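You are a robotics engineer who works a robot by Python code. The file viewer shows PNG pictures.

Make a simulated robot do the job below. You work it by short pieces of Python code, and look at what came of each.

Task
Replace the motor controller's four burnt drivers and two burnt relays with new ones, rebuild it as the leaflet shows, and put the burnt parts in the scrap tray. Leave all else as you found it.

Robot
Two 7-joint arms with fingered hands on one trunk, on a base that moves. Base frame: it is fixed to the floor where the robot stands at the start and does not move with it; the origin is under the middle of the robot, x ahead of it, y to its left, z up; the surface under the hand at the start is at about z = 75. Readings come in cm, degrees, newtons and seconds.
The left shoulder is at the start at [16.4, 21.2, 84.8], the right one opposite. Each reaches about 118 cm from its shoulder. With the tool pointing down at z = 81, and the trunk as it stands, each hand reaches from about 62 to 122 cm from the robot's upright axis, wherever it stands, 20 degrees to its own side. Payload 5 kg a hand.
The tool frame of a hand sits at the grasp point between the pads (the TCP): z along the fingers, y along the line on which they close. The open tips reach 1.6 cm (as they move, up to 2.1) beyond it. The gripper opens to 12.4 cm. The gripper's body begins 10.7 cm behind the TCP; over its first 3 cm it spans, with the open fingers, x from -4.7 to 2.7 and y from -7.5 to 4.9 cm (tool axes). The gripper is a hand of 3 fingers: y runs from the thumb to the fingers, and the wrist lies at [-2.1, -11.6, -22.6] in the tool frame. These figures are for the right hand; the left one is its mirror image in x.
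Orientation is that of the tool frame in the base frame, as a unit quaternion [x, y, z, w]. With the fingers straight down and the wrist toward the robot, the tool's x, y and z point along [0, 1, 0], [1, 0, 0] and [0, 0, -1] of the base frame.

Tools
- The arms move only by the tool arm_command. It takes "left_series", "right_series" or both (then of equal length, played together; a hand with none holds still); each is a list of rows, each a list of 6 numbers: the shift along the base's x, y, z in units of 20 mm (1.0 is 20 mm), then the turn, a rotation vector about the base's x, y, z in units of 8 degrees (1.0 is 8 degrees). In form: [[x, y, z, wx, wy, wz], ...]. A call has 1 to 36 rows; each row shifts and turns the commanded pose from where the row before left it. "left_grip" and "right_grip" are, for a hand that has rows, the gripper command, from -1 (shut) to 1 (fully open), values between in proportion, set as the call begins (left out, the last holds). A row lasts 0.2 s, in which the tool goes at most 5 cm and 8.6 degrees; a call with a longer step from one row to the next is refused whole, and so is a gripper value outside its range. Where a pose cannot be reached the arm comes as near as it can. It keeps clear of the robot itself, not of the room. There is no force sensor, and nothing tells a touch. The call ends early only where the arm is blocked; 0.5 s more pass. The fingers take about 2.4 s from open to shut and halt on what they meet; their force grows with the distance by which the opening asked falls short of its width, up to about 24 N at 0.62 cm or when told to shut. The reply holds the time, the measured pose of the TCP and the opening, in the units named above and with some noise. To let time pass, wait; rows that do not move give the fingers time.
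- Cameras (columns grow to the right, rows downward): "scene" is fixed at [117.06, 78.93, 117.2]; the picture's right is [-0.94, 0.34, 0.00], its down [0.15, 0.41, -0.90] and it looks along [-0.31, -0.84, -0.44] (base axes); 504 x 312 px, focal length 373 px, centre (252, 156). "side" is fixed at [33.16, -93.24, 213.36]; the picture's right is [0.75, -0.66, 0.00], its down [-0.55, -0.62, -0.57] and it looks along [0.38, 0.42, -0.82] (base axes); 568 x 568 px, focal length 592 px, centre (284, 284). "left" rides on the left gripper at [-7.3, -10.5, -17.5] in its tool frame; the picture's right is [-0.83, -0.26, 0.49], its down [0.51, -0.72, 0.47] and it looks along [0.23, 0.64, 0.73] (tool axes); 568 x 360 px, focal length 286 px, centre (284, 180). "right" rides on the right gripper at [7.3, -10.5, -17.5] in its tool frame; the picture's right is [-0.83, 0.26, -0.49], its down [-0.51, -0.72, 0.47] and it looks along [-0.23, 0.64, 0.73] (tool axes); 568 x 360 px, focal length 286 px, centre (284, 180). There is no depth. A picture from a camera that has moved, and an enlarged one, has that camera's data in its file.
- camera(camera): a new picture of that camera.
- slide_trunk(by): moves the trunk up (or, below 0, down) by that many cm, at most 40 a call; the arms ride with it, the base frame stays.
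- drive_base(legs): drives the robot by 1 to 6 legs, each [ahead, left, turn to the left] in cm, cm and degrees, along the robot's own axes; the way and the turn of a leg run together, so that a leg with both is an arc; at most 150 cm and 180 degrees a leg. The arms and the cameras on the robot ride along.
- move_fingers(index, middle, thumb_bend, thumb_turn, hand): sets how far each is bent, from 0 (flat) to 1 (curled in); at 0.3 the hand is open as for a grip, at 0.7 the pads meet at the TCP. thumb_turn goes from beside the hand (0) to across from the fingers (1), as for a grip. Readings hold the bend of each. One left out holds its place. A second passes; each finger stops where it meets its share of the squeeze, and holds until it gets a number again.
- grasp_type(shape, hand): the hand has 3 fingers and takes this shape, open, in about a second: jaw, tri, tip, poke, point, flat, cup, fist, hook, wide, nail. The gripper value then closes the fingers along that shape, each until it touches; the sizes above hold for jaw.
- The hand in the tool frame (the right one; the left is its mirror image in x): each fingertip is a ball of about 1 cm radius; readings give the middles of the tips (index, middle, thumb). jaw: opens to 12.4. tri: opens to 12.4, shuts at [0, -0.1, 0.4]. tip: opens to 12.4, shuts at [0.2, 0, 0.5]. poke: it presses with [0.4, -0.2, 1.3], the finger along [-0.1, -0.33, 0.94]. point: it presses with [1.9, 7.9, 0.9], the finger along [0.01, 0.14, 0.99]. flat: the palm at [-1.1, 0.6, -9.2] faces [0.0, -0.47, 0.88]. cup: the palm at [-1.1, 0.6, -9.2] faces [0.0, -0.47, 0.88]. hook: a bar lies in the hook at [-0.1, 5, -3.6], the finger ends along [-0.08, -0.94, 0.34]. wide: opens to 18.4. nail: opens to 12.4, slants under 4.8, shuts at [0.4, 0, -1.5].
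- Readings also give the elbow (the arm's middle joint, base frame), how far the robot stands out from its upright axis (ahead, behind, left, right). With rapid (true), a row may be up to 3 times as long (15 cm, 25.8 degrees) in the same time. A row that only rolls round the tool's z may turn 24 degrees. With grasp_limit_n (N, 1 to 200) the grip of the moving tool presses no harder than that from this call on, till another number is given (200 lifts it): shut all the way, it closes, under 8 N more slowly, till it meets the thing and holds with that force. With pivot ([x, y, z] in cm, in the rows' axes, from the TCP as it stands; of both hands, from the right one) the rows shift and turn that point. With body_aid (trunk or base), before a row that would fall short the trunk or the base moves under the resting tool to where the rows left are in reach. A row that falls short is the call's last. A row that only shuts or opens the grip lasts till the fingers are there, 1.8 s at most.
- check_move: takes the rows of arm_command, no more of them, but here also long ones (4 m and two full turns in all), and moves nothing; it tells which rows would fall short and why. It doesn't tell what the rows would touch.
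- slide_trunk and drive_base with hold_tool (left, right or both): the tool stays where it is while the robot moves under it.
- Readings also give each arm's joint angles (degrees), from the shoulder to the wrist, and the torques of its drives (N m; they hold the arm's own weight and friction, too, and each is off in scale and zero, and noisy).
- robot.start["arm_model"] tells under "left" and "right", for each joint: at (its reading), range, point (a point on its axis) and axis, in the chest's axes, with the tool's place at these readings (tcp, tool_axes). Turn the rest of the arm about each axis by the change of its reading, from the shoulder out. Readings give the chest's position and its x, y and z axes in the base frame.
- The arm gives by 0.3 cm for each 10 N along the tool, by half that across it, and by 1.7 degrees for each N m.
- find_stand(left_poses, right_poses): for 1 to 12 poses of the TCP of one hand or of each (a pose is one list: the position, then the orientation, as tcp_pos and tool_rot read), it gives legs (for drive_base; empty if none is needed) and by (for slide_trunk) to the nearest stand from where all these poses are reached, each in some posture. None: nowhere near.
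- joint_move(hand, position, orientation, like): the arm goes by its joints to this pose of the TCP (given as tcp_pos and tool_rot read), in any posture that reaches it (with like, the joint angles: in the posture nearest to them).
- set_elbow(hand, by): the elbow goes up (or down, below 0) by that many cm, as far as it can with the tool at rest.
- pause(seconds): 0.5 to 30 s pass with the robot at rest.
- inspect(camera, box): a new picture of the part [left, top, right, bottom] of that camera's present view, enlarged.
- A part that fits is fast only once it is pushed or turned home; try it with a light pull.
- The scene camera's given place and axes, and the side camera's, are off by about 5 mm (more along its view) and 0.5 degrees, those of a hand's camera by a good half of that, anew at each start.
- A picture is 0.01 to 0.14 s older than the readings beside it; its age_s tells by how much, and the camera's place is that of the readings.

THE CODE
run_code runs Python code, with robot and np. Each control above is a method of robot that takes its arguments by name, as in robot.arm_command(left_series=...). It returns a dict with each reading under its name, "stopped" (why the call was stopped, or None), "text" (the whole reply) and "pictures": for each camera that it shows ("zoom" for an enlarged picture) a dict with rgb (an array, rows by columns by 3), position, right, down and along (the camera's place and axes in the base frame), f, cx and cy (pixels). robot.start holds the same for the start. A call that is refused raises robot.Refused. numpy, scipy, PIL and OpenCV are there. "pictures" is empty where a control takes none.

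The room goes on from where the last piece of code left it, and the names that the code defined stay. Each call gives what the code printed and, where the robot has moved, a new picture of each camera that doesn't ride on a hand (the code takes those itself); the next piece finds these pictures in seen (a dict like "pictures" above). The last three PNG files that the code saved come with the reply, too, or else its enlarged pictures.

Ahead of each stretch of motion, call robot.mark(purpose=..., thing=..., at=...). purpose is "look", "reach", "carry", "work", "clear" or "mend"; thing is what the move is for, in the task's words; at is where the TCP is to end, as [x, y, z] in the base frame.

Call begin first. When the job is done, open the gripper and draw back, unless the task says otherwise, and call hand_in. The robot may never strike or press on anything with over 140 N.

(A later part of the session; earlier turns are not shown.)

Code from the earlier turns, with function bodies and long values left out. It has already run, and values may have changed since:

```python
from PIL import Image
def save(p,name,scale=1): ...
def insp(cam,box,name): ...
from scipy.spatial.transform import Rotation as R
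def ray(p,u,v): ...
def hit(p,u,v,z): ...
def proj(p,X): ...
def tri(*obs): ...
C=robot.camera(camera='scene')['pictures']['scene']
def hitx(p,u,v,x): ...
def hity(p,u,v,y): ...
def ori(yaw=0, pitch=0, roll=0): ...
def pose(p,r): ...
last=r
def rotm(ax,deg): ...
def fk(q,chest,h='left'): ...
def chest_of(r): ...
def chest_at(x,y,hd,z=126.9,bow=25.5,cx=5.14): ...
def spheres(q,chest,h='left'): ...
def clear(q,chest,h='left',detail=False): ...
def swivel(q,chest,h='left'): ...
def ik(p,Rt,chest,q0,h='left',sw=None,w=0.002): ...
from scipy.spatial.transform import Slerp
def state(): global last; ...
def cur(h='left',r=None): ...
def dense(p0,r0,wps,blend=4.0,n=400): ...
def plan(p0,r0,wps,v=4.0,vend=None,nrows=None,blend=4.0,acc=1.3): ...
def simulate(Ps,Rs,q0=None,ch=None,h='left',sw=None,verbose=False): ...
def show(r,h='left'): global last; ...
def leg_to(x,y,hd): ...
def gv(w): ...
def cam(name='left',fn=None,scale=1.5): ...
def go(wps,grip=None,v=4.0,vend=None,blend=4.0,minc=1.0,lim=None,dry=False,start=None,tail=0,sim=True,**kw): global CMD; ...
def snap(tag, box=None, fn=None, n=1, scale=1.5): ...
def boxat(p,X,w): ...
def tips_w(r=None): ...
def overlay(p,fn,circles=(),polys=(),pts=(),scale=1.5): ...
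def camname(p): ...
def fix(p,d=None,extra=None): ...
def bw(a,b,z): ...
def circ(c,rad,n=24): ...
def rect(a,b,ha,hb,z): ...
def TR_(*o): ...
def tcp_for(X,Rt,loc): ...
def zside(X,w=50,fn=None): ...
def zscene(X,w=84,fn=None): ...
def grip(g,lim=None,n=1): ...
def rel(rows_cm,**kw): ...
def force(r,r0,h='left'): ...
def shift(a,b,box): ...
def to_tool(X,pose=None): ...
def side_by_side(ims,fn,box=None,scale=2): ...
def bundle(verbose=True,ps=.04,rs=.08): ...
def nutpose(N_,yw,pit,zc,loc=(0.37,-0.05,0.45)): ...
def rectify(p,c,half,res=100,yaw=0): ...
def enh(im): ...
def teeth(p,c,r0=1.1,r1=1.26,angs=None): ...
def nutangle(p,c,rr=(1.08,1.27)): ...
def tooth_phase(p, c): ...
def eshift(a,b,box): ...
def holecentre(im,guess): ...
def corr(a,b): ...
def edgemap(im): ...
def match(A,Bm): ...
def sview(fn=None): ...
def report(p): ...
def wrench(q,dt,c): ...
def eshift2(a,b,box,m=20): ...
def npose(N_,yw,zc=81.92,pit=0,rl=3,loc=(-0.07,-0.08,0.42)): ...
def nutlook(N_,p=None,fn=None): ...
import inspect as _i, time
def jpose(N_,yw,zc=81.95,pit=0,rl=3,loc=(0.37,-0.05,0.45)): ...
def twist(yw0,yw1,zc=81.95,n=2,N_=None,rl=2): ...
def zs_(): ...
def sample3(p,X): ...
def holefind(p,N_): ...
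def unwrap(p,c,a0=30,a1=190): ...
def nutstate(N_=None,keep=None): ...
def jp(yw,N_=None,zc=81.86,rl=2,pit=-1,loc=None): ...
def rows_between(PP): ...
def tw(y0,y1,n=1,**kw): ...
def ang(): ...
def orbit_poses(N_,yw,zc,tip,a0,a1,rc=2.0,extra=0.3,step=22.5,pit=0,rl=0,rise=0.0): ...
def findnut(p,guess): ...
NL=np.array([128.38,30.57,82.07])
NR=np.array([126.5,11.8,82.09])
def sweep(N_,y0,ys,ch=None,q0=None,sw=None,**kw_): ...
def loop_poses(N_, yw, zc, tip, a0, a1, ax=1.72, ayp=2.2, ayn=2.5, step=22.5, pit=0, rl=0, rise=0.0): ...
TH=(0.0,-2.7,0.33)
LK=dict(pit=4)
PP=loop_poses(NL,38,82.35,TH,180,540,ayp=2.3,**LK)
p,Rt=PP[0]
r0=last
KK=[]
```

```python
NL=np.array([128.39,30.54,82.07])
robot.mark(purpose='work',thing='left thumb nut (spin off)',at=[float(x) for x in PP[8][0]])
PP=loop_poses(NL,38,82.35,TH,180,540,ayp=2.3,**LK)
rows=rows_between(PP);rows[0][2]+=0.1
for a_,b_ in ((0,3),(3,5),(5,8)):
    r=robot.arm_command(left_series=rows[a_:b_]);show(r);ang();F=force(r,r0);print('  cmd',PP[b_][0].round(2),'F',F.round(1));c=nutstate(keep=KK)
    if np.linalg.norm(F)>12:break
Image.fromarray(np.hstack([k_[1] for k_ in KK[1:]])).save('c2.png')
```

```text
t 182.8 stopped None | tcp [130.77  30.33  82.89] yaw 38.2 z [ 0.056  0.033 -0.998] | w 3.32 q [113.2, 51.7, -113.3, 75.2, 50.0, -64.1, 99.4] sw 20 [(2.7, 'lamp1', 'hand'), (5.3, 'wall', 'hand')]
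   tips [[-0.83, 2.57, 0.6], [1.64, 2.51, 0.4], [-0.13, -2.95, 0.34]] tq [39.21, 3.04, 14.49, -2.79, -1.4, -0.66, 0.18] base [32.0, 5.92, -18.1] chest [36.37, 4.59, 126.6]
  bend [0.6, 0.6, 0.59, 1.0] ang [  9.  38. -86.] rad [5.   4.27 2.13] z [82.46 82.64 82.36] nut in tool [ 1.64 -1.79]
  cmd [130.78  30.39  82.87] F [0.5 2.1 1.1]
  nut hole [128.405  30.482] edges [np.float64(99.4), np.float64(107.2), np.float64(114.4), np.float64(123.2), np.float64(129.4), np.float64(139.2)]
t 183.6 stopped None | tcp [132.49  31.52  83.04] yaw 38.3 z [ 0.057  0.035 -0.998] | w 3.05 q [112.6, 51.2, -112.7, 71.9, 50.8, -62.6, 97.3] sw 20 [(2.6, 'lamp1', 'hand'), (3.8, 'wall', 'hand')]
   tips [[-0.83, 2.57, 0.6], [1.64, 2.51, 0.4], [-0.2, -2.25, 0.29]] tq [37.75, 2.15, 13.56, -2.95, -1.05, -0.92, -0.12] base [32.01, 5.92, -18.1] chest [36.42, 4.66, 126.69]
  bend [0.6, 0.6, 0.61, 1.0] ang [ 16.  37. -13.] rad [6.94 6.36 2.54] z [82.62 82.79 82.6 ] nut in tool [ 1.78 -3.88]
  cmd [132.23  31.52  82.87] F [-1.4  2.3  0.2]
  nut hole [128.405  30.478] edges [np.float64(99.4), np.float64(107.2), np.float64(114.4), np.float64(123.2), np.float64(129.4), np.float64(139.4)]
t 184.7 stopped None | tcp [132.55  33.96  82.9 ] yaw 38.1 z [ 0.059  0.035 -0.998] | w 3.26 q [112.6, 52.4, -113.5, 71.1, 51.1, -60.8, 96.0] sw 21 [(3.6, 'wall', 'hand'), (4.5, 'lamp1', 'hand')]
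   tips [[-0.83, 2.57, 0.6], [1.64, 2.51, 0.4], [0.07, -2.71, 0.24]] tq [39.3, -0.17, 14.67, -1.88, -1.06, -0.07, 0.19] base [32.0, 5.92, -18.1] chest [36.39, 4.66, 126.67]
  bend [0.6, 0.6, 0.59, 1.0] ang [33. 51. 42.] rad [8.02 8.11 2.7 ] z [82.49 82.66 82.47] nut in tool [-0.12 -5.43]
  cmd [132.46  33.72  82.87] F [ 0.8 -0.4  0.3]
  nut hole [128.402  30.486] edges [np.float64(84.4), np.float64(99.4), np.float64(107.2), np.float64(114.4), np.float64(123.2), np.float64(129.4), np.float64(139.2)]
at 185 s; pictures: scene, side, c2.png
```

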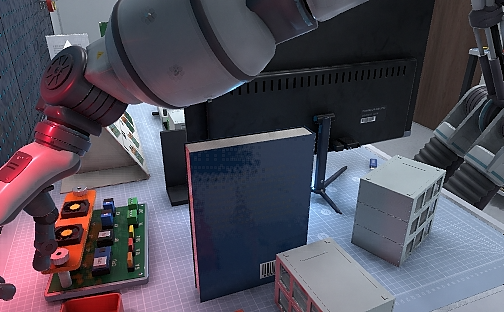

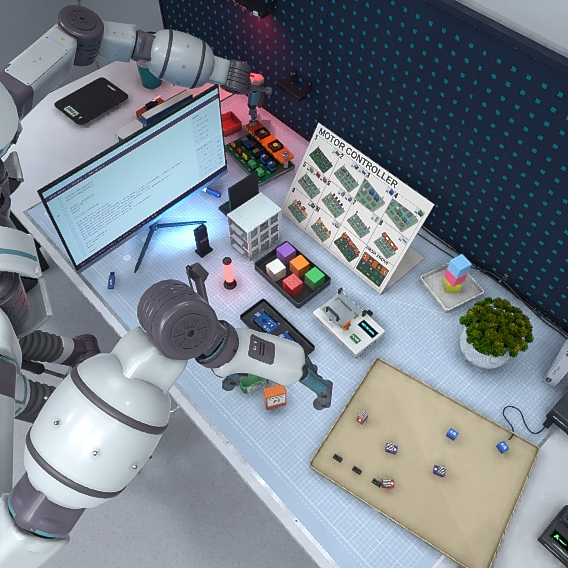

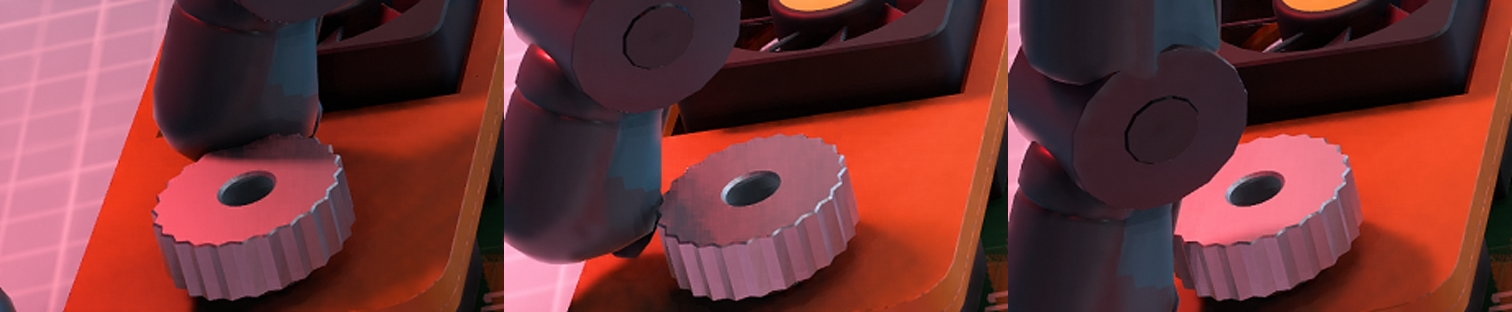

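```python
def joint_path(N_,ys,sw=None,q0=None,ch=None,**kw_):
    ch=ch or chest_of(last);q=np.array(last['left_joint angles'] if q0 is None else q0,float);Q=[]
    for y in ys:
        p,Rt=jp(y,N_,**kw_);q,e=ik(p,Rt,ch,q,'left',sw=sw);Q.append(q)
    return np.array(Q)
LOC=(0.3,-0.15,0.42);kw=dict(zc=82.22,pit=3,rl=0)
ys=np.arange(60,-91,-5.)
for sw in (None,20):
    Q=joint_path(NL,ys,sw=sw,**kw);ch=chest_of(last)
    print('sw',sw)
    for i in range(1,len(ys)-1,2):
        d2=(Q[i+1]-2*Q[i]+Q[i-1])/25.   # per deg^2
        w=40.;dq=0.02/2*d2*w*w
        a=fk(Q[i],ch,'left');b=fk(Q[i]+dq,ch,'left')
        print(ys[i],Q[i].round(0),'sw %.0f'%swivel(Q[i],ch,'left'),clear(Q[i],ch,'left',True)[0],'dev at 40deg/s',(b[2]-a[2]).round(2))
```

```text
sw None
55.0 [ 113.   49. -113.   74.   54.  -76.  112.] sw 20 (4.3, 'lamp1', 'cam') dev at 40deg/s [ 0.05  0.04 -0.01]
45.0 [ 113.   52. -114.   77.   51.  -70.  106.] sw 20 (4.4, 'lamp1', 'hand') dev at 40deg/s [ 0.05  0.03 -0.02]
35.0 [ 114.   54. -115.   80.   49.  -63.   99.] sw 20 (4.5, 'lamp1', 'hand') dev at 40deg/s [ 0.04  0.01 -0.02]
25.0 [ 114.   56. -115.   81.   48.  -56.   91.] sw 21 (4.5, 'lamp1', 'hand') dev at 40deg/s [ 0.02  0.   -0.03]
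15.0 [ 115.   58. -116.   82.   48.  -49.   82.] sw 21 (4.3, 'lamp1', 'hand') dev at 40deg/s [-0.   -0.01 -0.04]
5.0 [ 115.   60. -117.   82.   51.  -41.   72.] sw 22 (3.9, 'lamp1', 'hand') dev at 40deg/s [-0.05 -0.02 -0.07]
-5.0 [ 116.   61. -118.   80.   57.  -33.   59.] sw 23 (3.0, 'book', 'wrist') dev at 40deg/s [-0.12 -0.03 -0.11]
-15.0 [ 117.   61. -120.   78.   70.  -26.   40.] sw 24 (3.0, 'book', 'wrist') dev at 40deg/s [-0.2  -0.02 -0.15]
-25.0 [ 115.   62. -117.   76.   88.  -24.   13.] sw 23 (3.2, 'lamp1', 'hand') dev at 40deg/s [-0.11  0.04 -0.13]
-35.0 [ 109.   62. -108.   72.  105.  -27.  -15.] sw 18 (3.1, 'lamp1', 'hand') dev at 40deg/s [-0.    0.08 -0.1 ]
-45.0 [ 104.   61. -100.   67.  117.  -34.  -37.] sw 14 (2.6, 'book', 'cam') dev at 40deg/s [ 0.03  0.1  -0.06]
-55.0 [101.  60. -94.  62. 125. -42. -54.] sw 11 (2.2, 'book', 'cam') dev at 40deg/s [ 0.04  0.09 -0.04]
-65.0 [ 99.  57. -91.  55. 129. -51. -67.] sw 9 (3.2, 'book', 'cam') dev at 40deg/s [ 0.05  0.07 -0.04]
-75.0 [ 98.  53. -89.  48. 132. -60. -79.] sw 7 (3.8, 'lamp1', 'hand') dev at 40deg/s [ 0.07  0.07 -0.05]
-85.0 [ 99.  49. -87.  39. 133. -70. -90.] sw 6 (4.2, 'lamp1', 'hand') dev at 40deg/s [ 0.1   0.08 -0.08]
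sw 20
55.0 [ 113.   49. -113.   74.   54.  -76.  112.] sw 20 (4.3, 'lamp1', 'cam') dev at 40deg/s [ 0.05  0.04 -0.02]
45.0 [ 113.   52. -114.   77.   51.  -70.  105.] sw 20 (4.4, 'lamp1', 'hand') dev at 40deg/s [ 0.04  0.02 -0.02]
35.0 [ 114.   54. -114.   80.   49.  -63.   99.] sw 20 (4.5, 'lamp1', 'hand') dev at 40deg/s [ 0.03  0.01 -0.03]
25.0 [ 114.   56. -114.   81.   48.  -56.   91.] sw 20 (4.5, 'lamp1', 'hand') dev at 40deg/s [ 0.02 -0.   -0.04]
15.0 [ 114.   59. -114.   82.   48.  -49.   82.] sw 20 (4.3, 'lamp1', 'hand') dev at 40deg/s [-0.01 -0.01 -0.05]
5.0 [ 114.   60. -114.   82.   51.  -42.   71.] sw 20 (3.9, 'lamp1', 'hand') dev at 40deg/s [-0.05 -0.02 -0.07]
-5.0 [ 113.   61. -114.   80.   57.  -35.   57.] sw 20 (3.1, 'book', 'wrist') dev at 40deg/s [-0.11 -0.03 -0.11]
-15.0 [ 113.   62. -113.   78.   68.  -29.   38.] sw 20 (3.0, 'book', 'wrist') dev at 40deg/s [-0.18 -0.02 -0.14]
-25.0 [ 112.   62. -112.   76.   86.  -25.   12.] sw 20 (3.2, 'lamp1', 'hand') dev at 40deg/s [-0.17  0.05 -0.15]
-35.0 [ 111.   62. -111.   72.  107.  -26.  -16.] sw 20 (3.1, 'lamp1', 'hand') dev at 40deg/s [-0.11  0.15 -0.16]
-45.0 [ 110.   61. -110.   67.  124.  -31.  -40.] sw 20 (2.6, 'book', 'cam') dev at 40deg/s [-0.06  0.16 -0.15]
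-55.0 [ 109.   59. -109.   62.  135.  -38.  -58.] sw 20 (2.2, 'book', 'cam') dev at 40deg/s [-0.02  0.12 -0.11]
-65.0 [ 108.   56. -108.   55.  142.  -47.  -72.] sw 20 (3.2, 'book', 'cam') dev at 40deg/s [ 0.01  0.08 -0.08]
-75.0 [ 107.   53. -107.   48.  145.  -57.  -83.] sw 20 (3.8, 'lamp1', 'hand') dev at 40deg/s [ 0.05  0.07 -0.07]
-85.0 [ 105.   48. -106.   39.  147.  -67.  -94.] sw 20 (4.2, 'lamp1', 'hand') dev at 40deg/s [ 0.1   0.07 -0.06]
at 185 s; pictures: none, as the robot has not moved
```

```python
def npos(N_,yw,zc,opn,side=1,pit=3,rl=0):
    # side: +1 left nut (fan toward -y), -1 right nut (fan toward +y)
    ly=-0.15
    if opn:ly+=(0.45*np.clip((20-yw)/60,0,1)) if side>0 else -0.1
    return jpose(N_,yw,zc=zc,pit=pit,rl=rl,loc=(0.3,ly,0.42))
ZC=82.25
p,Rt=npos(NL,-82,ZC,True)
robot.mark(purpose='reach',thing='left thumb nut',at=[float(x) for x in p])
p0,R0c=cur()
W=[(p0+[-0.5,-0.3,2.6],ori(30,3,0))]+[(npos(NL,y,ZC+2.8,True)[0]+[-1,0,0],ori(y,3,0)) for y in (0,-30,-60)]+[(p+[0,0,2.2],Rt),(p+[0,0,0.1],Rt)]
go(W,grip=gv(2.9),v=4.5,vend=0.4,blend=1.5,minc=1.5);ang();KK=[];nutstate(keep=KK)
print('nominal',p.round(2));pL=snap('full',fn='l.png')
Image.fromarray(KK[0][1]).resize((1008,624),Image.LANCZOS).save('c2.png')
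```

```text
plan 18 rows; min clearance ((2.7, 'book', 'cam'), 12, 0.0) ik err 0.0 q end [ 98.  51. -88.  42. 132. -67. -87.]
Traceback (most recent call last):
  File "code119", line 11, in <module>
    go(W,grip=gv(2.9),v=4.5,vend=0.4,blend=1.5,minc=1.5);ang();KK=[];nutstate(keep=KK)
    ~~^^^^^^^^^^^^^^^^^^^^^^^^^^^^^^^^^^^^^^^^^^^^^^^^^^
  File "code25", line 14, in go
    r=robot.arm_command(**a);show(r)
Refused: row 4 steps farther than a row can; nothing moved
at 185 s; pictures: scene, side
```

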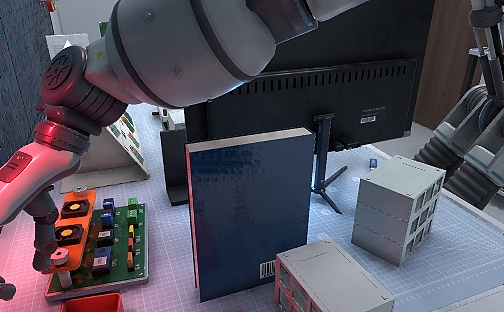

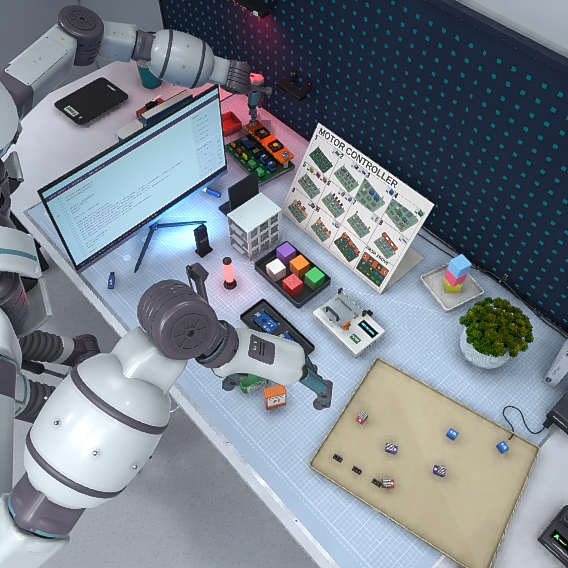

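```python
go(W,grip=gv(2.9),v=4.0,vend=0.4,blend=1.5,minc=1.5);ang();KK=[];nutstate(keep=KK)
print('nominal',p.round(2));pL=snap('full',fn='l.png')
Image.fromarray(KK[0][1]).resize((1008,624),Image.LANCZOS).save('c2.png')
```

```text
plan 19 rows; min clearance ((2.7, 'book', 'cam'), 12, 0.0) ik err 0.0 q end [ 99.  51. -88.  42. 133. -67. -87.]
t 188.9 stopped None | tcp [128.04  30.65  83.01] yaw -81.9 z [ 0.01  -0.055 -0.998] | w 3.04 q [100.4, 50.7, -92.9, 42.3, 136.8, -65.8, -87.9] sw 10 [(4.1, 'lamp1', 'hand'), (5.6, 'lamp2', 'wrist')]
   tips [[-0.79, 2.43, 0.53], [1.59, 2.35, 0.4], [-0.01, -2.56, 0.36]] tq [38.68, 7.73, 11.44, 0.68, 1.13, -0.1, 0.22] base [32.0, 5.92, -18.1] chest [36.4, 4.69, 126.81]
  bend [0.61, 0.61, 0.6, 1.0] ang [-108.  -52.  105.] rad [2.56 2.54 2.72] z [82.62 82.75 82.51] nut in tool [0.33 0.11]
  nut hole [128.794  30.99 ] edges [np.float64(111.4)]
nominal [128.05  30.82  82.65]
at 189 s; pictures: scene, side, l.png, c2.png
```

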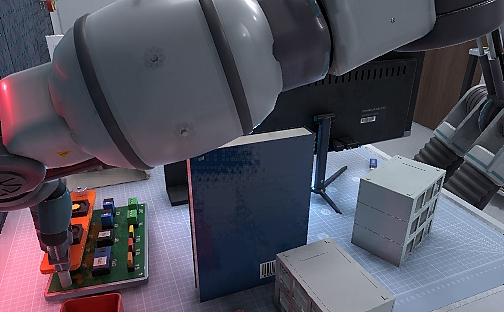

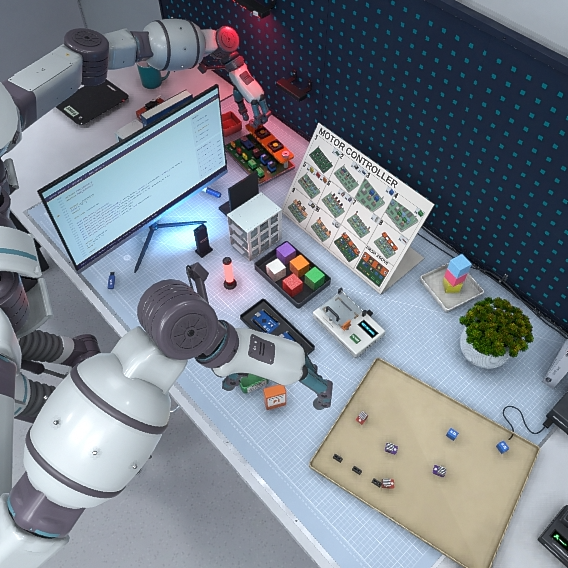

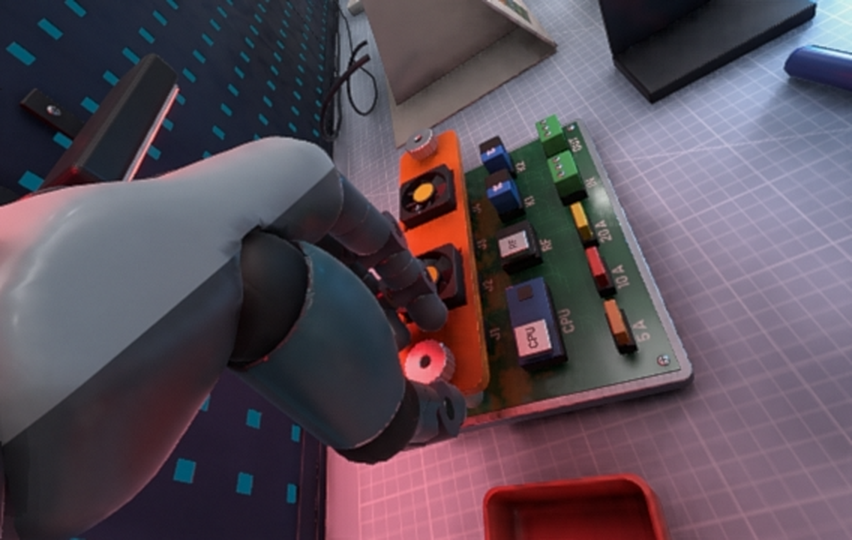

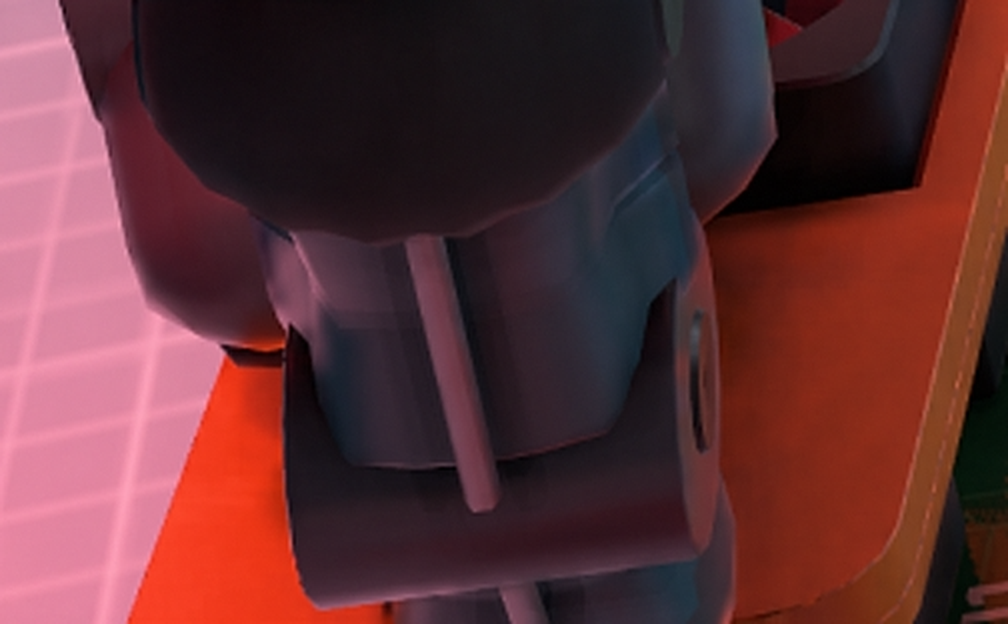

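```python
CM=[cur()[0]-[0,0,0.05],ori(-82,3,0)]
def act(PP,grip=None,lim=None,free=False,quiet=False,**k_):
    # PP: absolute poses, one per row, counted from the tracked commanded pose
    rows=rows_between([tuple(CM)]+list(PP));a=dict(left_series=rows,**k_)
    if grip is not None:a['left_grip']=grip
    if lim is not None:a['grasp_limit_n']=lim
    r=robot.arm_command(**a)
    global last
    if quiet:last=r
    else:show(r)
    CM[0]=np.array(PP[-1][0],float);CM[1]=PP[-1][1]
    p,Rt=cur();e=p-CM[0];er=np.degrees((Rt*CM[1].inv()).as_rotvec())
    print('   t',r['t'],'err',e.round(2),er.round(1),'w',r['left_grip_width'],'stopped',r['stopped'],'sw %.0f'%swivel(r['left_joint angles'],chest_of(r),'left'))
    if r['stopped']:CM[0]=p;CM[1]=Rt
    elif free:CM[0]=CM[0]+0.35*e;CM[1]=R.from_rotvec(np.radians(er)*0.3)*CM[1]
    return r
def yaws(y0,y1,mx=8.2):
    n=int(np.ceil(abs(y1-y0)/mx+0.8));s=np.r_[0.55,np.ones(n-2),0.65];return y0+(y1-y0)*np.cumsum(s)/s.sum()
def stroke(N_,y0,y1,zc,side=1,lim=12,w=1.0,rise=0.0,quiet=True,**k_):
    ys=yaws(y0,y1);PP=[npos(N_,y0,zc,False,side,**k_),npos(N_,y0+0.3*np.sign(y1-y0),zc,False,side,**k_)]+[npos(N_,y,zc+rise*(y-y0)/(y1-y0),False,side,**k_) for y in ys]
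    return act(PP,grip=gv(w),lim=lim,quiet=quiet)
def back(N_,y1,y0,zc,side=1,w=2.65,quiet=True,**k_):
    PP=[npos(N_,y1-0.3*np.sign(y1-y0),zc,True,side,**k_)]+[npos(N_,y1-0.6*np.sign(y1-y0),zc,True,side,**k_)]+[npos(N_,y,zc,True,side,**k_) for y in yaws(y1,y0)]
    return act(PP,grip=gv(w),free=True,quiet=quiet)
robot.mark(purpose='work',thing='left thumb nut (unscrew)',at=[float(x) for x in npos(NL,56,ZC,False)[0]])
r=stroke(NL,-82,56,ZC,quiet=False);ang();KK=[];nutstate(keep=KK)
Image.fromarray(KK[0][1]).resize((1008,624),Image.LANCZOS).save('c2.png')
```

```text
t 193.3 stopped None | tcp [128.76  30.33  82.58] yaw 55.7 z [ 0.028  0.044 -0.999] | w 1.6 q [112.3, 48.4, -112.9, 73.1, 54.7, -76.2, 112.1] sw 20 [(4.0, 'lamp1', 'cam'), (6.0, 'monitor', 'fore15')]
   tips [[-0.94, 1.41, 0.44], [1.55, 1.53, 0.33], [-0.25, -1.98, 0.43]] tq [37.79, 4.95, 12.05, -4.15, -1.42, -1.29, 0.16] base [32.0, 5.91, -18.1] chest [36.33, 4.62, 126.84]
   t 193.3 err [ 0.05 -0.15 -0.1 ] [ 0.   0.1 -0.3] w 1.6 stopped None sw 20
  bend [0.68, 0.67, 0.64, 1.0] ang [  13.   91. -105.] rad [2.   1.94 2.03] z [82.21 82.33 82.05] nut in tool [ 0.42 -0.06]
  nut hole [128.413  30.448] edges [np.float64(87.6)]
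at 193 s; pictures: scene, side, c2.png
```

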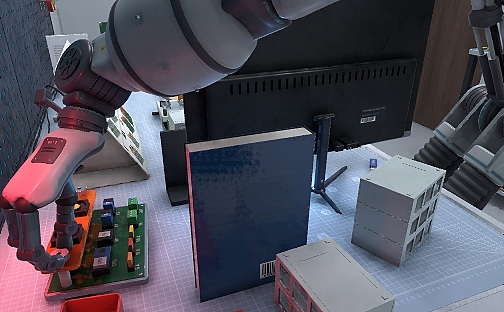

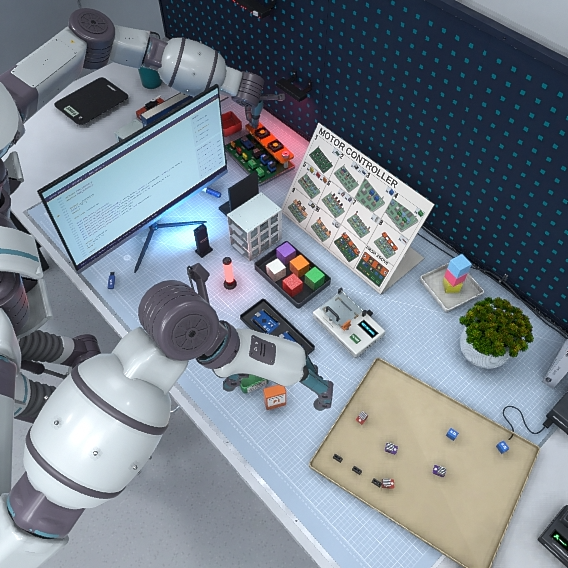

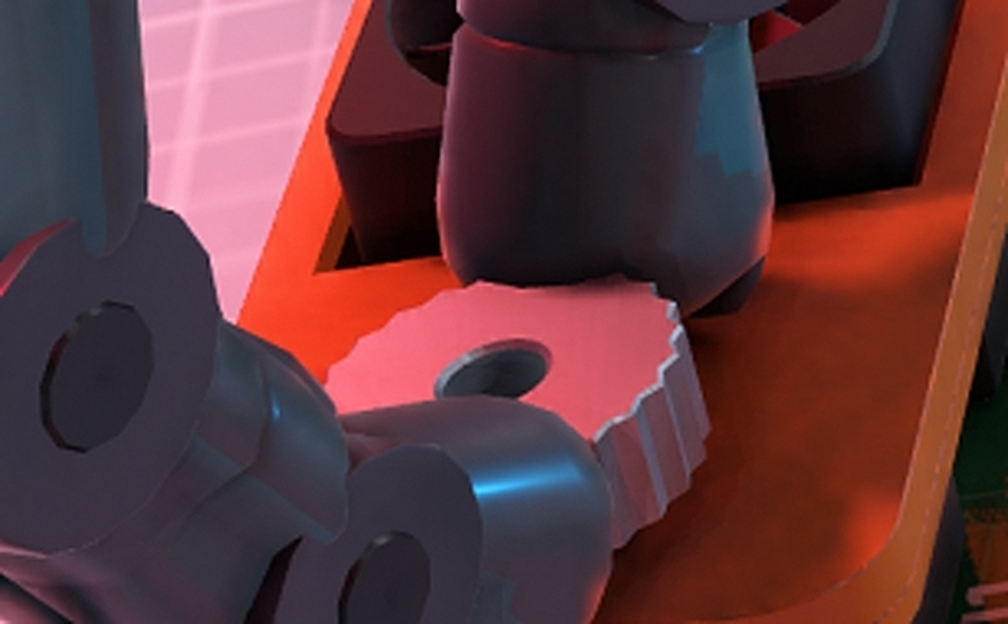

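```python
robot.mark(purpose='reach',thing='left thumb nut (next stroke)',at=[float(x) for x in npos(NL,-82,ZC,True)[0]])
r=back(NL,56,10,ZC,quiet=False);ang();nutstate(keep=KK)
pN,im,ph=nutlook(NL,fn='n.png')
Image.fromarray(KK[-1][1]).resize((1008,624),Image.LANCZOS).save('c2.png')
```

```text
t 195.5 stopped None | tcp [128.56  30.26  82.61] yaw 10.1 z [ 0.046  0.014 -0.999] | w 2.78 q [114.8, 59.0, -116.2, 81.7, 49.5, -45.0, 77.1] sw 21 [(4.3, 'book', 'fore5'), (4.3, 'lamp1', 'hand')]
   tips [[-0.89, 2.06, 0.38], [1.55, 2.18, 0.4], [-0.14, -2.43, 0.26]] tq [32.91, 0.21, 15.92, -0.35, -0.56, 0.14, 0.12] base [32.0, 5.92, -18.1] chest [36.37, 4.8, 126.73]
   t 195.5 err [ 0.07  0.01 -0.06] [0.3 0.3 0.1] w 2.78 stopped None sw 21
  bend [0.63, 0.63, 0.61, 1.0] ang [ -18.   38. -159.] rad [2.5  2.63 2.34] z [82.32 82.32 82.23] nut in tool [ 0.3  -0.14]
  nut hole [128.413  30.452] edges [np.float64(80.0), np.float64(89.0), np.float64(96.2), np.float64(112.0), np.float64(119.0), np.float64(128.2), np.float64(134.2)]
hole offset (x,y) [ 0.062 -0.046] tooth phase 6.25 contrast 0.41
at 195 s; pictures: scene, side, n.png, c2.png
```

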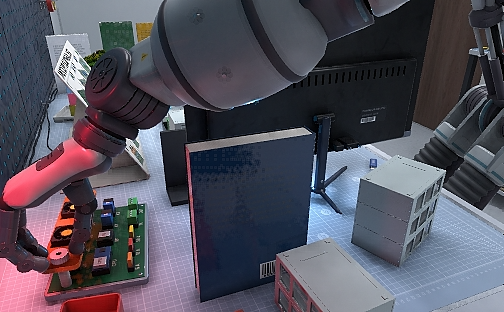

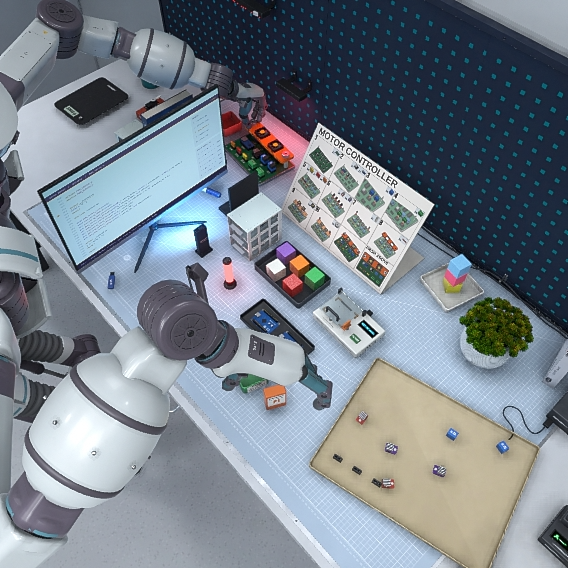

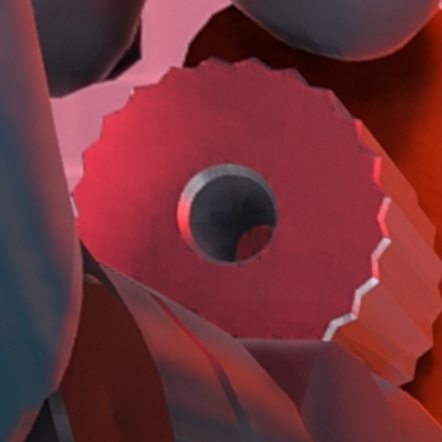

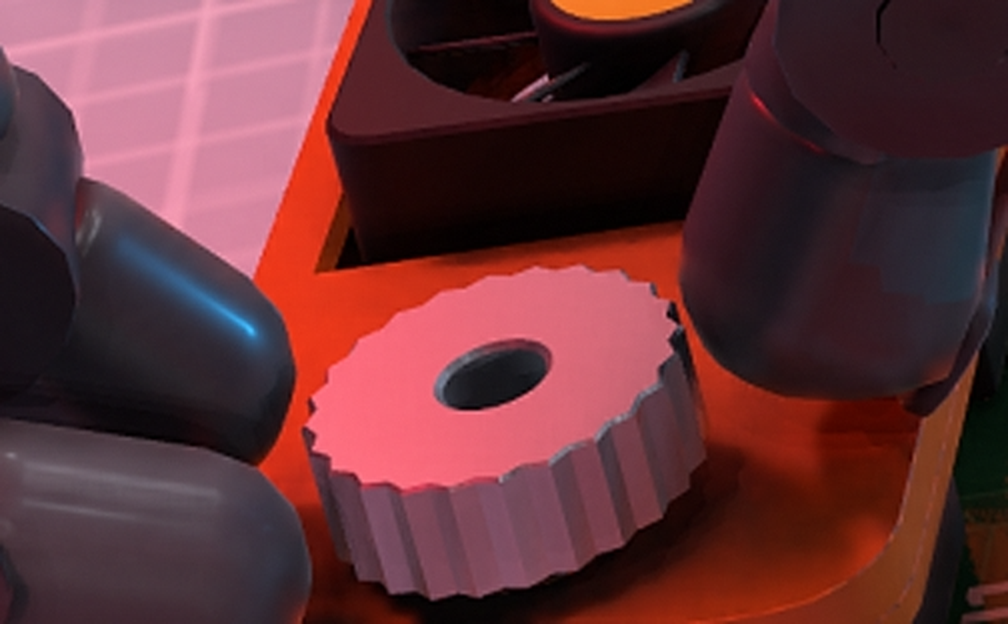

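```python
act([npos(NL,y,ZC,True) for y in yaws(10,-82)],free=True,quiet=True)
robot.mark(purpose='work',thing='left thumb nut (unscrew)',at=[float(x) for x in npos(NL,56,ZC,False)[0]])
r=stroke(NL,-82,32,ZC-0.05,lim=20,quiet=False);ang();KK=[];nutstate(keep=KK);ra=r
r=act([npos(NL,40,ZC+0.05,False)]);ang();nutstate(keep=KK)
r=act([npos(NL,48,ZC+0.2,False)]);ang();nutstate(keep=KK);print(force(r,ra).round(1))
Image.fromarray(np.hstack([k_[1] for k_ in KK])).save('c2.png')
```

```text
t 198.9 err [-0.05  0.01 -0.15] [-0.2 -0.4 -0.1] w 2.84 stopped None sw 8
t 202.8 stopped None | tcp [128.65  30.2   82.53] yaw 32.1 z [ 0.052  0.024 -0.998] | w 1.68 q [113.4, 55.2, -113.2, 80.7, 47.8, -61.8, 96.7] sw 19 [(4.6, 'lamp1', 'hand'), (5.5, 'book', 'fore15')]
   tips [[-0.82, 1.25, 0.38], [1.66, 1.62, 0.39], [-0.09, -1.83, 0.34]] tq [39.0, 0.16, 16.61, -1.79, -2.2, -0.03, 0.4] base [31.99, 5.92, -18.1] chest [36.41, 4.6, 126.41]
   t 202.8 err [-0.01 -0.15 -0.1 ] [-0.2 -0.4  0. ] w 1.68 stopped None sw 19
  bend [0.69, 0.67, 0.63, 1.0] ang [ -12.   68. -132.] rad [1.81 2.08 1.84] z [82.23 82.22 82.09] nut in tool [ 0.43 -0.07]
  nut hole [128.421  30.413] edges [np.float64(103.2), np.float64(115.0), np.float64(123.6), np.float64(130.0), np.float64(139.8)]
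t 203.4 stopped None | tcp [128.68  30.22  82.57] yaw 40.2 z [ 0.039  0.037 -0.999] | w 1.65 q [113.0, 53.0, -113.0, 78.7, 49.7, -67.2, 102.2] sw 19 [(4.4, 'lamp1', 'hand'), (5.9, 'book', 'fore15')]
   tips [[-0.96, 1.36, 0.41], [1.66, 1.62, 0.39], [-0.09, -1.83, 0.34]] tq [40.15, 2.45, 15.4, -2.81, -1.67, -0.5, 0.21] base [32.01, 5.91, -18.1] chest [36.48, 4.68, 126.61]
   t 203.4 err [-0.   -0.17 -0.16] [0.2 0.  0.2] w 1.65 stopped None sw 19
  bend [0.69, 0.66, 0.64, 1.0] ang [  -5.   77. -124.] rad [1.97 2.06 1.87] z [82.23 82.27 82.13] nut in tool [ 0.43 -0.04]
  nut hole [128.421  30.409] edges [np.float64(108.6), np.float64(122.6), np.float64(132.0), np.float64(137.8)]
t 204.2 stopped None | tcp [128.83  30.31  82.69] yaw 47.9 z [ 0.034  0.038 -0.999] | w 1.64 q [112.3, 51.1, -111.8, 76.4, 51.4, -72.5, 107.0] sw 19 [(4.3, 'lamp1', 'hand'), (6.3, 'book', 'fore15')]
   tips [[-0.83, 1.32, 0.39], [1.59, 1.47, 0.46], [-0.2, -1.89, 0.33]] tq [41.15, 4.0, 15.67, -3.18, -2.18, -0.82, 0.34] base [32.0, 5.91, -18.1] chest [36.47, 4.71, 126.61]
   t 204.2 err [ 0.13 -0.12 -0.19] [-0.   0.1 -0.1] w 1.64 stopped None sw 19
  bend [0.69, 0.67, 0.64, 1.0] ang [   6.   82. -111.] rad [1.96 1.96 1.87] z [82.37 82.31 82.26] nut in tool [ 0.48 -0.16]
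  nut hole [128.421  30.402] edges [np.float64(121.4), np.float64(130.8)]
[-2.2  2.7  2.4]
at 204 s; pictures: scene, side, c2.png
```

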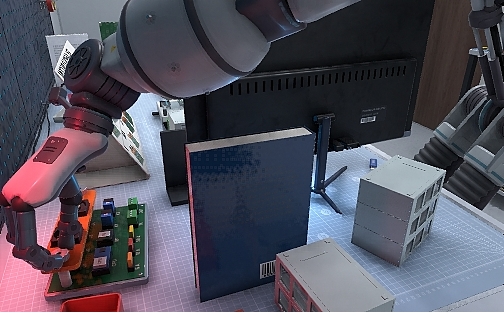

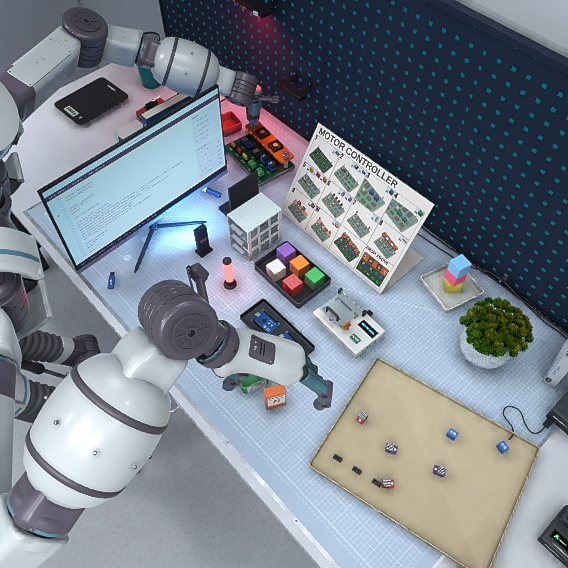

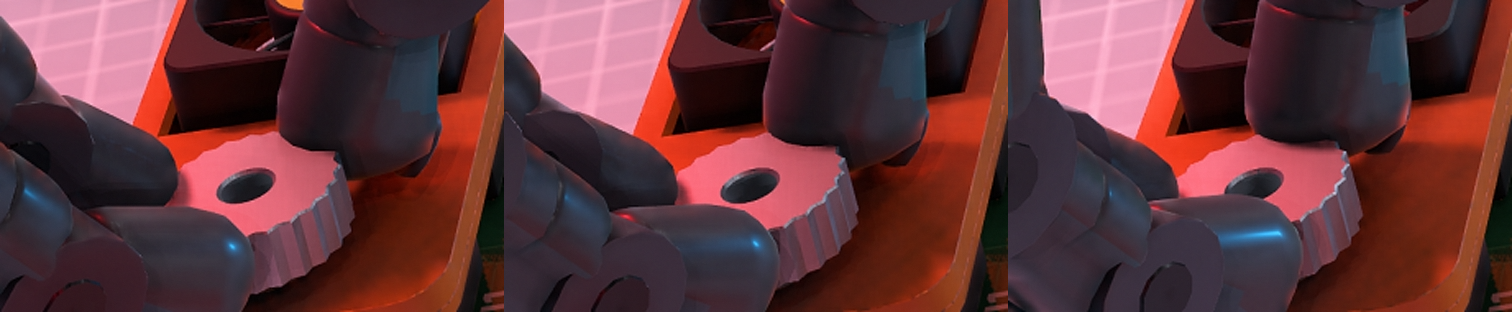

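```python
def holeonly(N_,cam='scene'):
    z=robot.inspect(camera='scene',box=[float(b) for b in boxat(C,N_,50)])['pictures']['zoom'];p=fix(dict(z,cam='scene'));c,im=holefind(p,N_);return c,z['rgb']
def stroke(N_,y0,y1,zc,side=1,lim=20,w=1.0,rise=0.0,lift=0.0,quiet=True,**k_):
    ys=yaws(y0,y1);PP=[npos(N_,y0,zc,False,side,**k_),npos(N_,y0+0.3*np.sign(y1-y0),zc,False,side,**k_)]
    PP+=[npos(N_,y,zc+rise*(y-y0)/(y1-y0)+lift*np.clip((i-len(ys)+4)/3,0,1),False,side,**k_) for i,y in enumerate(ys)]
    return act(PP,grip=gv(w),lim=lim,quiet=quiet)
ycur=48;prev=30.402;turned=310;IM=[];t0=time.time()
for i in range(4):
    zc=82.24+(30.49-prev)*0.72*0.6
    robot.mark(purpose='reach',thing='left thumb nut (next stroke)',at=[float(x) for x in npos(NL,-82,zc,True)[0]])
    r=back(NL,ycur,-82,zc+0.05)
    if r['stopped']:break
    robot.mark(purpose='work',thing='left thumb nut (unscrew)',at=[float(x) for x in npos(NL,54,zc,False)[0]])
    r=stroke(NL,-82,54,zc,rise=0.03,lift=0.2);ycur=54;turned+=136;ang()
    c,im=holeonly(NL);IM.append(im);d=prev-c[1];prev=c[1];print('turned',turned,'hole',c[:2],'rise %.3f'%(d*0.72))
    if r['stopped'] or not 0.02<d*0.72<0.06 or abs(c[0]-128.42-(30.41-c[1])*0.23)>0.05:break
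print(time.time()-t0)
Image.fromarray(np.hstack(IM[-3:])).save('c2.png')
```

```text
t 208.6 err [-0.04  0.17 -0.06] [ 0.  -0.1 -0.1] w 2.61 stopped None sw 6
   t 213.1 err [ 0.07 -0.46  0.41] [-0.5 -0.2 -0. ] w 1.54 stopped None sw 17
  bend [0.71, 0.66, 0.66, 1.0] ang [ -4.  84. -95.] rad [1.66 1.76 1.39] z [82.99 83.   83.21] nut in tool [0.64 0.14]
turned 446 hole [128.363  30.378] rise 0.017
26.565032482147217
at 213 s; pictures: scene, side, c2.png
```

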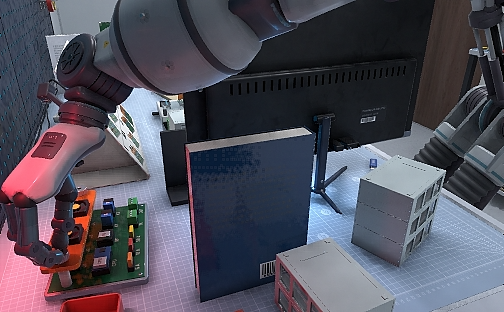

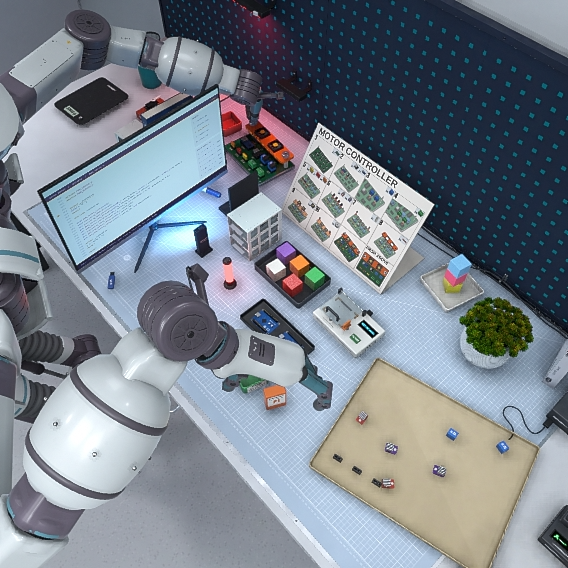

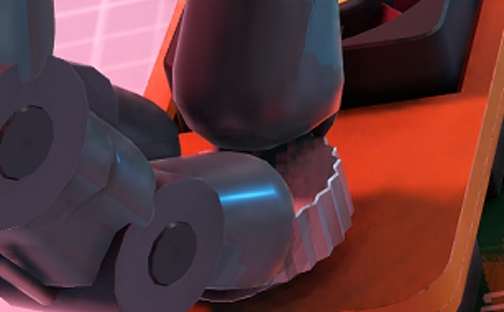

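```python
robot.mark(purpose='reach',thing='left thumb nut (next stroke)',at=[float(x) for x in npos(NL,-82,82.3,True)[0]])
zc=82.22
PP=[npos(NL,53.7,82.7,True),npos(NL,53.4,82.7,True)]+[npos(NL,y,max(82.3,82.7-0.1*i),True) for i,y in enumerate(yaws(54,-82))]
r=act(PP,grip=gv(2.7),free=True,quiet=True)
robot.mark(purpose='work',thing='left thumb nut (unscrew)',at=[float(x) for x in npos(NL,54,zc,False)[0]])
r=stroke(NL,-82,54,zc,lim=16);ycur=54;turned+=136;ang()
c,im=holeonly(NL);print('turned',turned,'hole',c[:2],'rise since 310: %.3f'%((30.402-c[1])*0.72));prev=c[1]
Image.fromarray(im).save('c2.png')
```

```text
t 217.6 err [ 0.01  0.1  -0.13] [-0.2 -0.   0.3] w 2.71 stopped None sw 7
   t 222.0 err [-0.04 -0.23  0.01] [-0.2  0.1 -0.1] w 1.72 stopped None sw 19
  bend [0.68, 0.67, 0.64, 1.0] ang [  11.   93. -114.] rad [1.91 1.93 2.03] z [82.27 82.28 82.26] nut in tool [0.4  0.05]
turned 582 hole [128.448  30.305] rise since 310: 0.070
at 222 s; pictures: scene, side, c2.png
```

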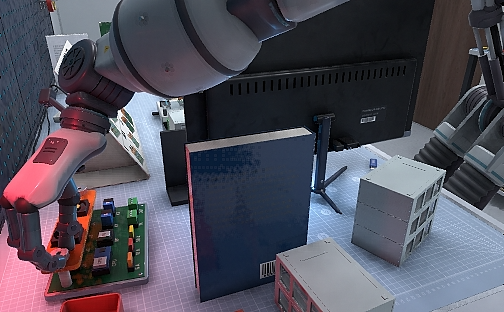

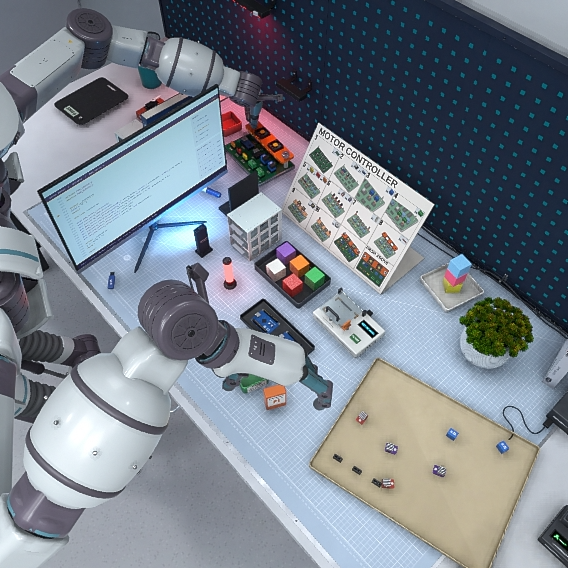

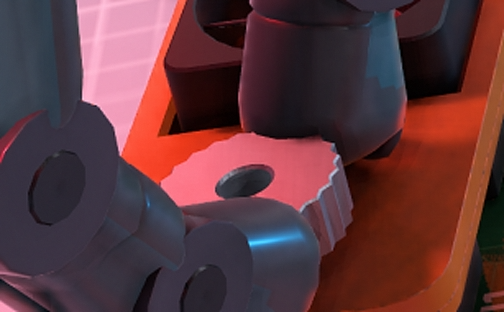

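```python
def unscrew_left(n):
    global ycur,prev,turned
    IM=[]
    for i in range(n):
        top=82.06+(30.50-prev)*0.72;zc=max(82.22,top-0.1)
        robot.mark(purpose='reach',thing='left thumb nut (next stroke)',at=[float(x) for x in npos(NL,-82,zc,True)[0]])
        r=back(NL,ycur,-82,zc+0.08)
        if r['stopped']:break
        robot.mark(purpose='work',thing='left thumb nut (unscrew)',at=[float(x) for x in npos(NL,54,zc,False)[0]])
        r=stroke(NL,-82,54,zc,lim=16,rise=0.03);ycur=54;turned+=136;ang()
        c,im=holeonly(NL);IM.append(im);d=prev-c[1];prev=c[1];print('turned',turned,'hole',c[:2],'rise %.3f top %.2f'%(d*0.72,82.06+(30.50-prev)*0.72))
        if r['stopped'] or not 0.022<d*0.72<0.055 or abs(c[0]-128.42-(30.41-c[1])*0.23)>0.05:break
    Image.fromarray(np.hstack(IM[-3:])).save('c2.png')
unscrew_left(5)
```

```text
t 226.5 err [-0.14 -0.03  0.09] [ 0.  -0.1  0. ] w 2.75 stopped None sw 7
   t 230.9 err [ 0.1  -0.24  0.11] [-0.2 -0.   0.4] w 1.66 stopped None sw 19
  bend [0.68, 0.67, 0.64, 1.0] ang [  10.   88. -109.] rad [1.96 1.98 2.03] z [82.46 82.52 82.43] nut in tool [ 0.52 -0.03]
turned 718 hole [128.455  30.263] rise 0.030 top 82.23
   t 235.5 err [-0.2   0.01  0.02] [-0.2 -0.   0.1] w 2.62 stopped None sw 7
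   t 240.0 err [-0.05 -0.29  0.09] [-0.4  0.1  0.1] w 1.47 stopped None sw 18
  bend [0.67, 0.66, 0.65, 1.0] ang [  16.   88. -113.] rad [1.88 1.83 2.02] z [82.44 82.31 82.37] nut in tool [0.43 0.1 ]
turned 854 hole [128.471  30.209] rise 0.039 top 82.27
   t 244.4 err [-0.02  0.03 -0.  ] [-0.2  0.1  0.1] w 2.85 stopped None sw 7
   t 248.9 err [-0.1  -0.07 -0.03] [-0.2  0.2  0.1] w 1.64 stopped None sw 20
  bend [0.67, 0.67, 0.64, 1.0] ang [  17.   95. -119.] rad [1.96 2.02 1.94] z [82.31 82.39 82.27] nut in tool [ 0.26 -0.04]
turned 990 hole [128.482  30.163] rise 0.033 top 82.30
   t 253.6 err [0.   0.01 0.08] [ 0.  -0.1  0. ] w 2.53 stopped None sw 8
   t 258.0 err [ 0.   -0.23  0.03] [-0.5  0.   0.1] w 1.51 stopped None sw 19
  bend [0.68, 0.66, 0.65, 1.0] ang [   9.   90. -111.] rad [1.89 1.98 2.  ] z [82.36 82.32 82.29] nut in tool [0.44 0.03]
turned 1126 hole [128.494  30.113] rise 0.036 top 82.34
   t 262.8 err [-0.06 -0.04  0.03] [-0.1 -0.   0.1] w 2.61 stopped None sw 9
   t 267.1 err [-0.14 -0.18 -0.07] [-0.2 -0.  -0.4] w 1.7 stopped None sw 21
  bend [0.67, 0.66, 0.64, 1.0] ang [  15.   93. -116.] rad [1.97 2.02 1.97] z [82.29 82.33 82.22] nut in tool [0.29 0.07]
turned 1262 hole [128.509  30.059] rise 0.039 top 82.38
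at 267 s; pictures: scene, side, c2.png
```

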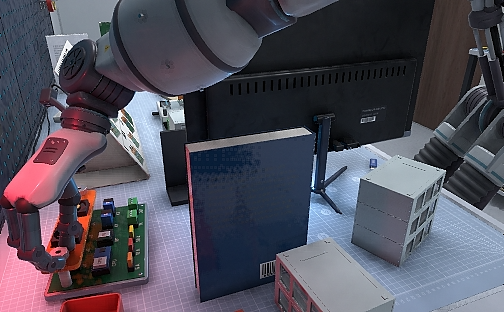

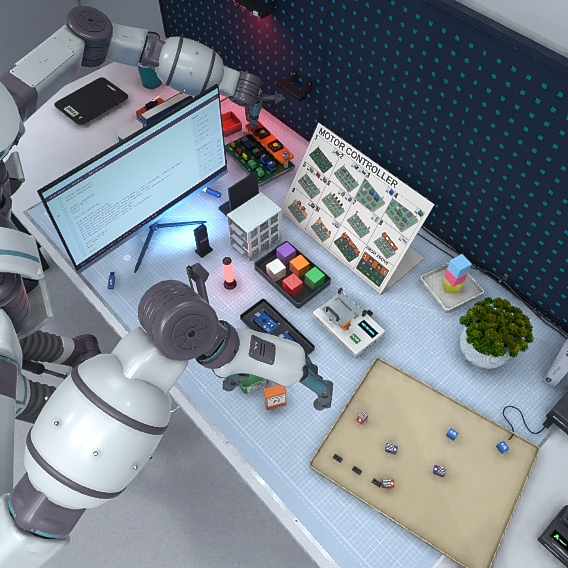

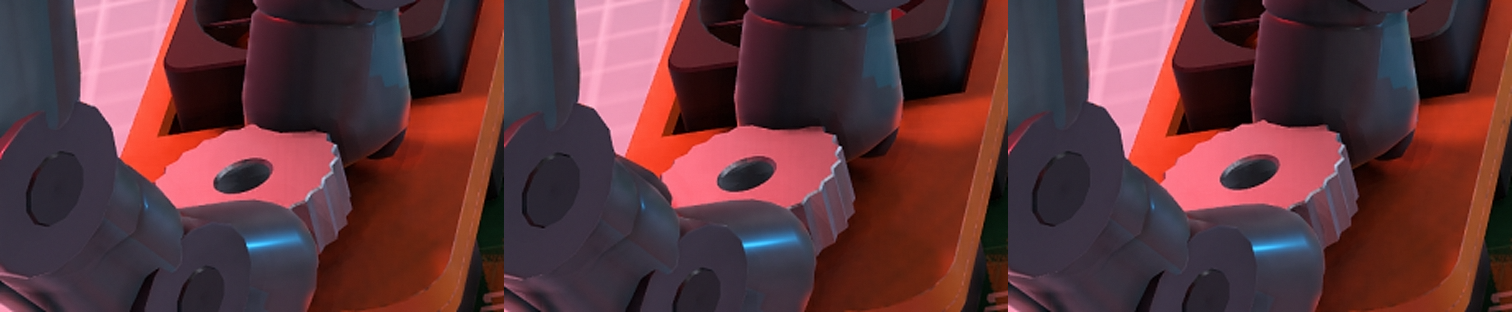

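```python
def unscrew_left(n):
    global ycur,prev,turned
    IM=[]
    for i in range(n):
        top=82.06+(30.50-prev)*0.72;zc=max(82.22,top-0.35)
        robot.mark(purpose='reach',thing='left thumb nut (next stroke)',at=[float(x) for x in npos(NL,-82,zc,True)[0]])
        r=back(NL,ycur,-82,zc+0.08)
        if r['stopped']:break
        robot.mark(purpose='work',thing='left thumb nut (unscrew)',at=[float(x) for x in npos(NL,54,zc,False)[0]])
        r=stroke(NL,-82,54,zc,lim=16,rise=0.08);ycur=54;turned+=136;ang()
        c,im=holeonly(NL+[0,0,top-82.06]);c=hit(fix(C),*proj(fix(C),c),82.07);IM.append(im);d=prev-c[1];prev=c[1];print('turned',turned,'hole',c[:2],'rise %.3f top %.2f'%(d*0.72,82.06+(30.50-prev)*0.72))
        if r['stopped'] or not 0.022<d*0.72<0.055 or abs(c[0]-128.42-(30.41-c[1])*0.23)>0.05:break
    Image.fromarray(np.hstack(IM[-3:])).save('c2.png')
unscrew_left(6)
```

```text
t 271.6 err [-0.03 -0.17  0.03] [ 0.3  0.1 -0.1] w 2.73 stopped None sw 8
   t 276.0 err [ 0.04 -0.09 -0.22] [-0.5 -0.2  0.1] w 1.41 stopped None sw 20
  bend [0.67, 0.67, 0.65, 1.0] ang [  14.   89. -112.] rad [2.08 2.05 1.85] z [82.06 82.05 81.98] nut in tool [ 0.39 -0.1 ]
turned 1398 hole [128.519  30.012] rise 0.034 top 82.41
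   t 280.4 err [-0.05 -0.04 -0.11] [-0.2 -0.1  0. ] w 2.89 stopped None sw 8
   t 284.8 err [ 0.   -0.17 -0.21] [-0.1 -0.3  0.1] w 1.69 stopped None sw 19
  bend [0.68, 0.67, 0.63, 1.0] ang [  10.   94. -114.] rad [1.87 1.91 2.01] z [82.23 82.2  82.09] nut in tool [ 0.4  -0.02]
turned 1534 hole [128.526  29.963] rise 0.035 top 82.45
   t 289.2 err [-0.14  0.1  -0.05] [-0.1  0.1 -0.1] w 2.47 stopped None sw 9
   t 293.7 err [ 0.14 -0.26 -0.07] [-0.4 -0.6 -0. ] w 1.39 stopped None sw 21
  bend [0.68, 0.66, 0.65, 1.0] ang [   5.   83. -102.] rad [1.99 2.01 1.86] z [82.26 82.33 82.14] nut in tool [ 0.57 -0.03]
turned 1670 hole [128.534  29.875] rise 0.063 top 82.51
at 294 s; pictures: scene, side, c2.png
```

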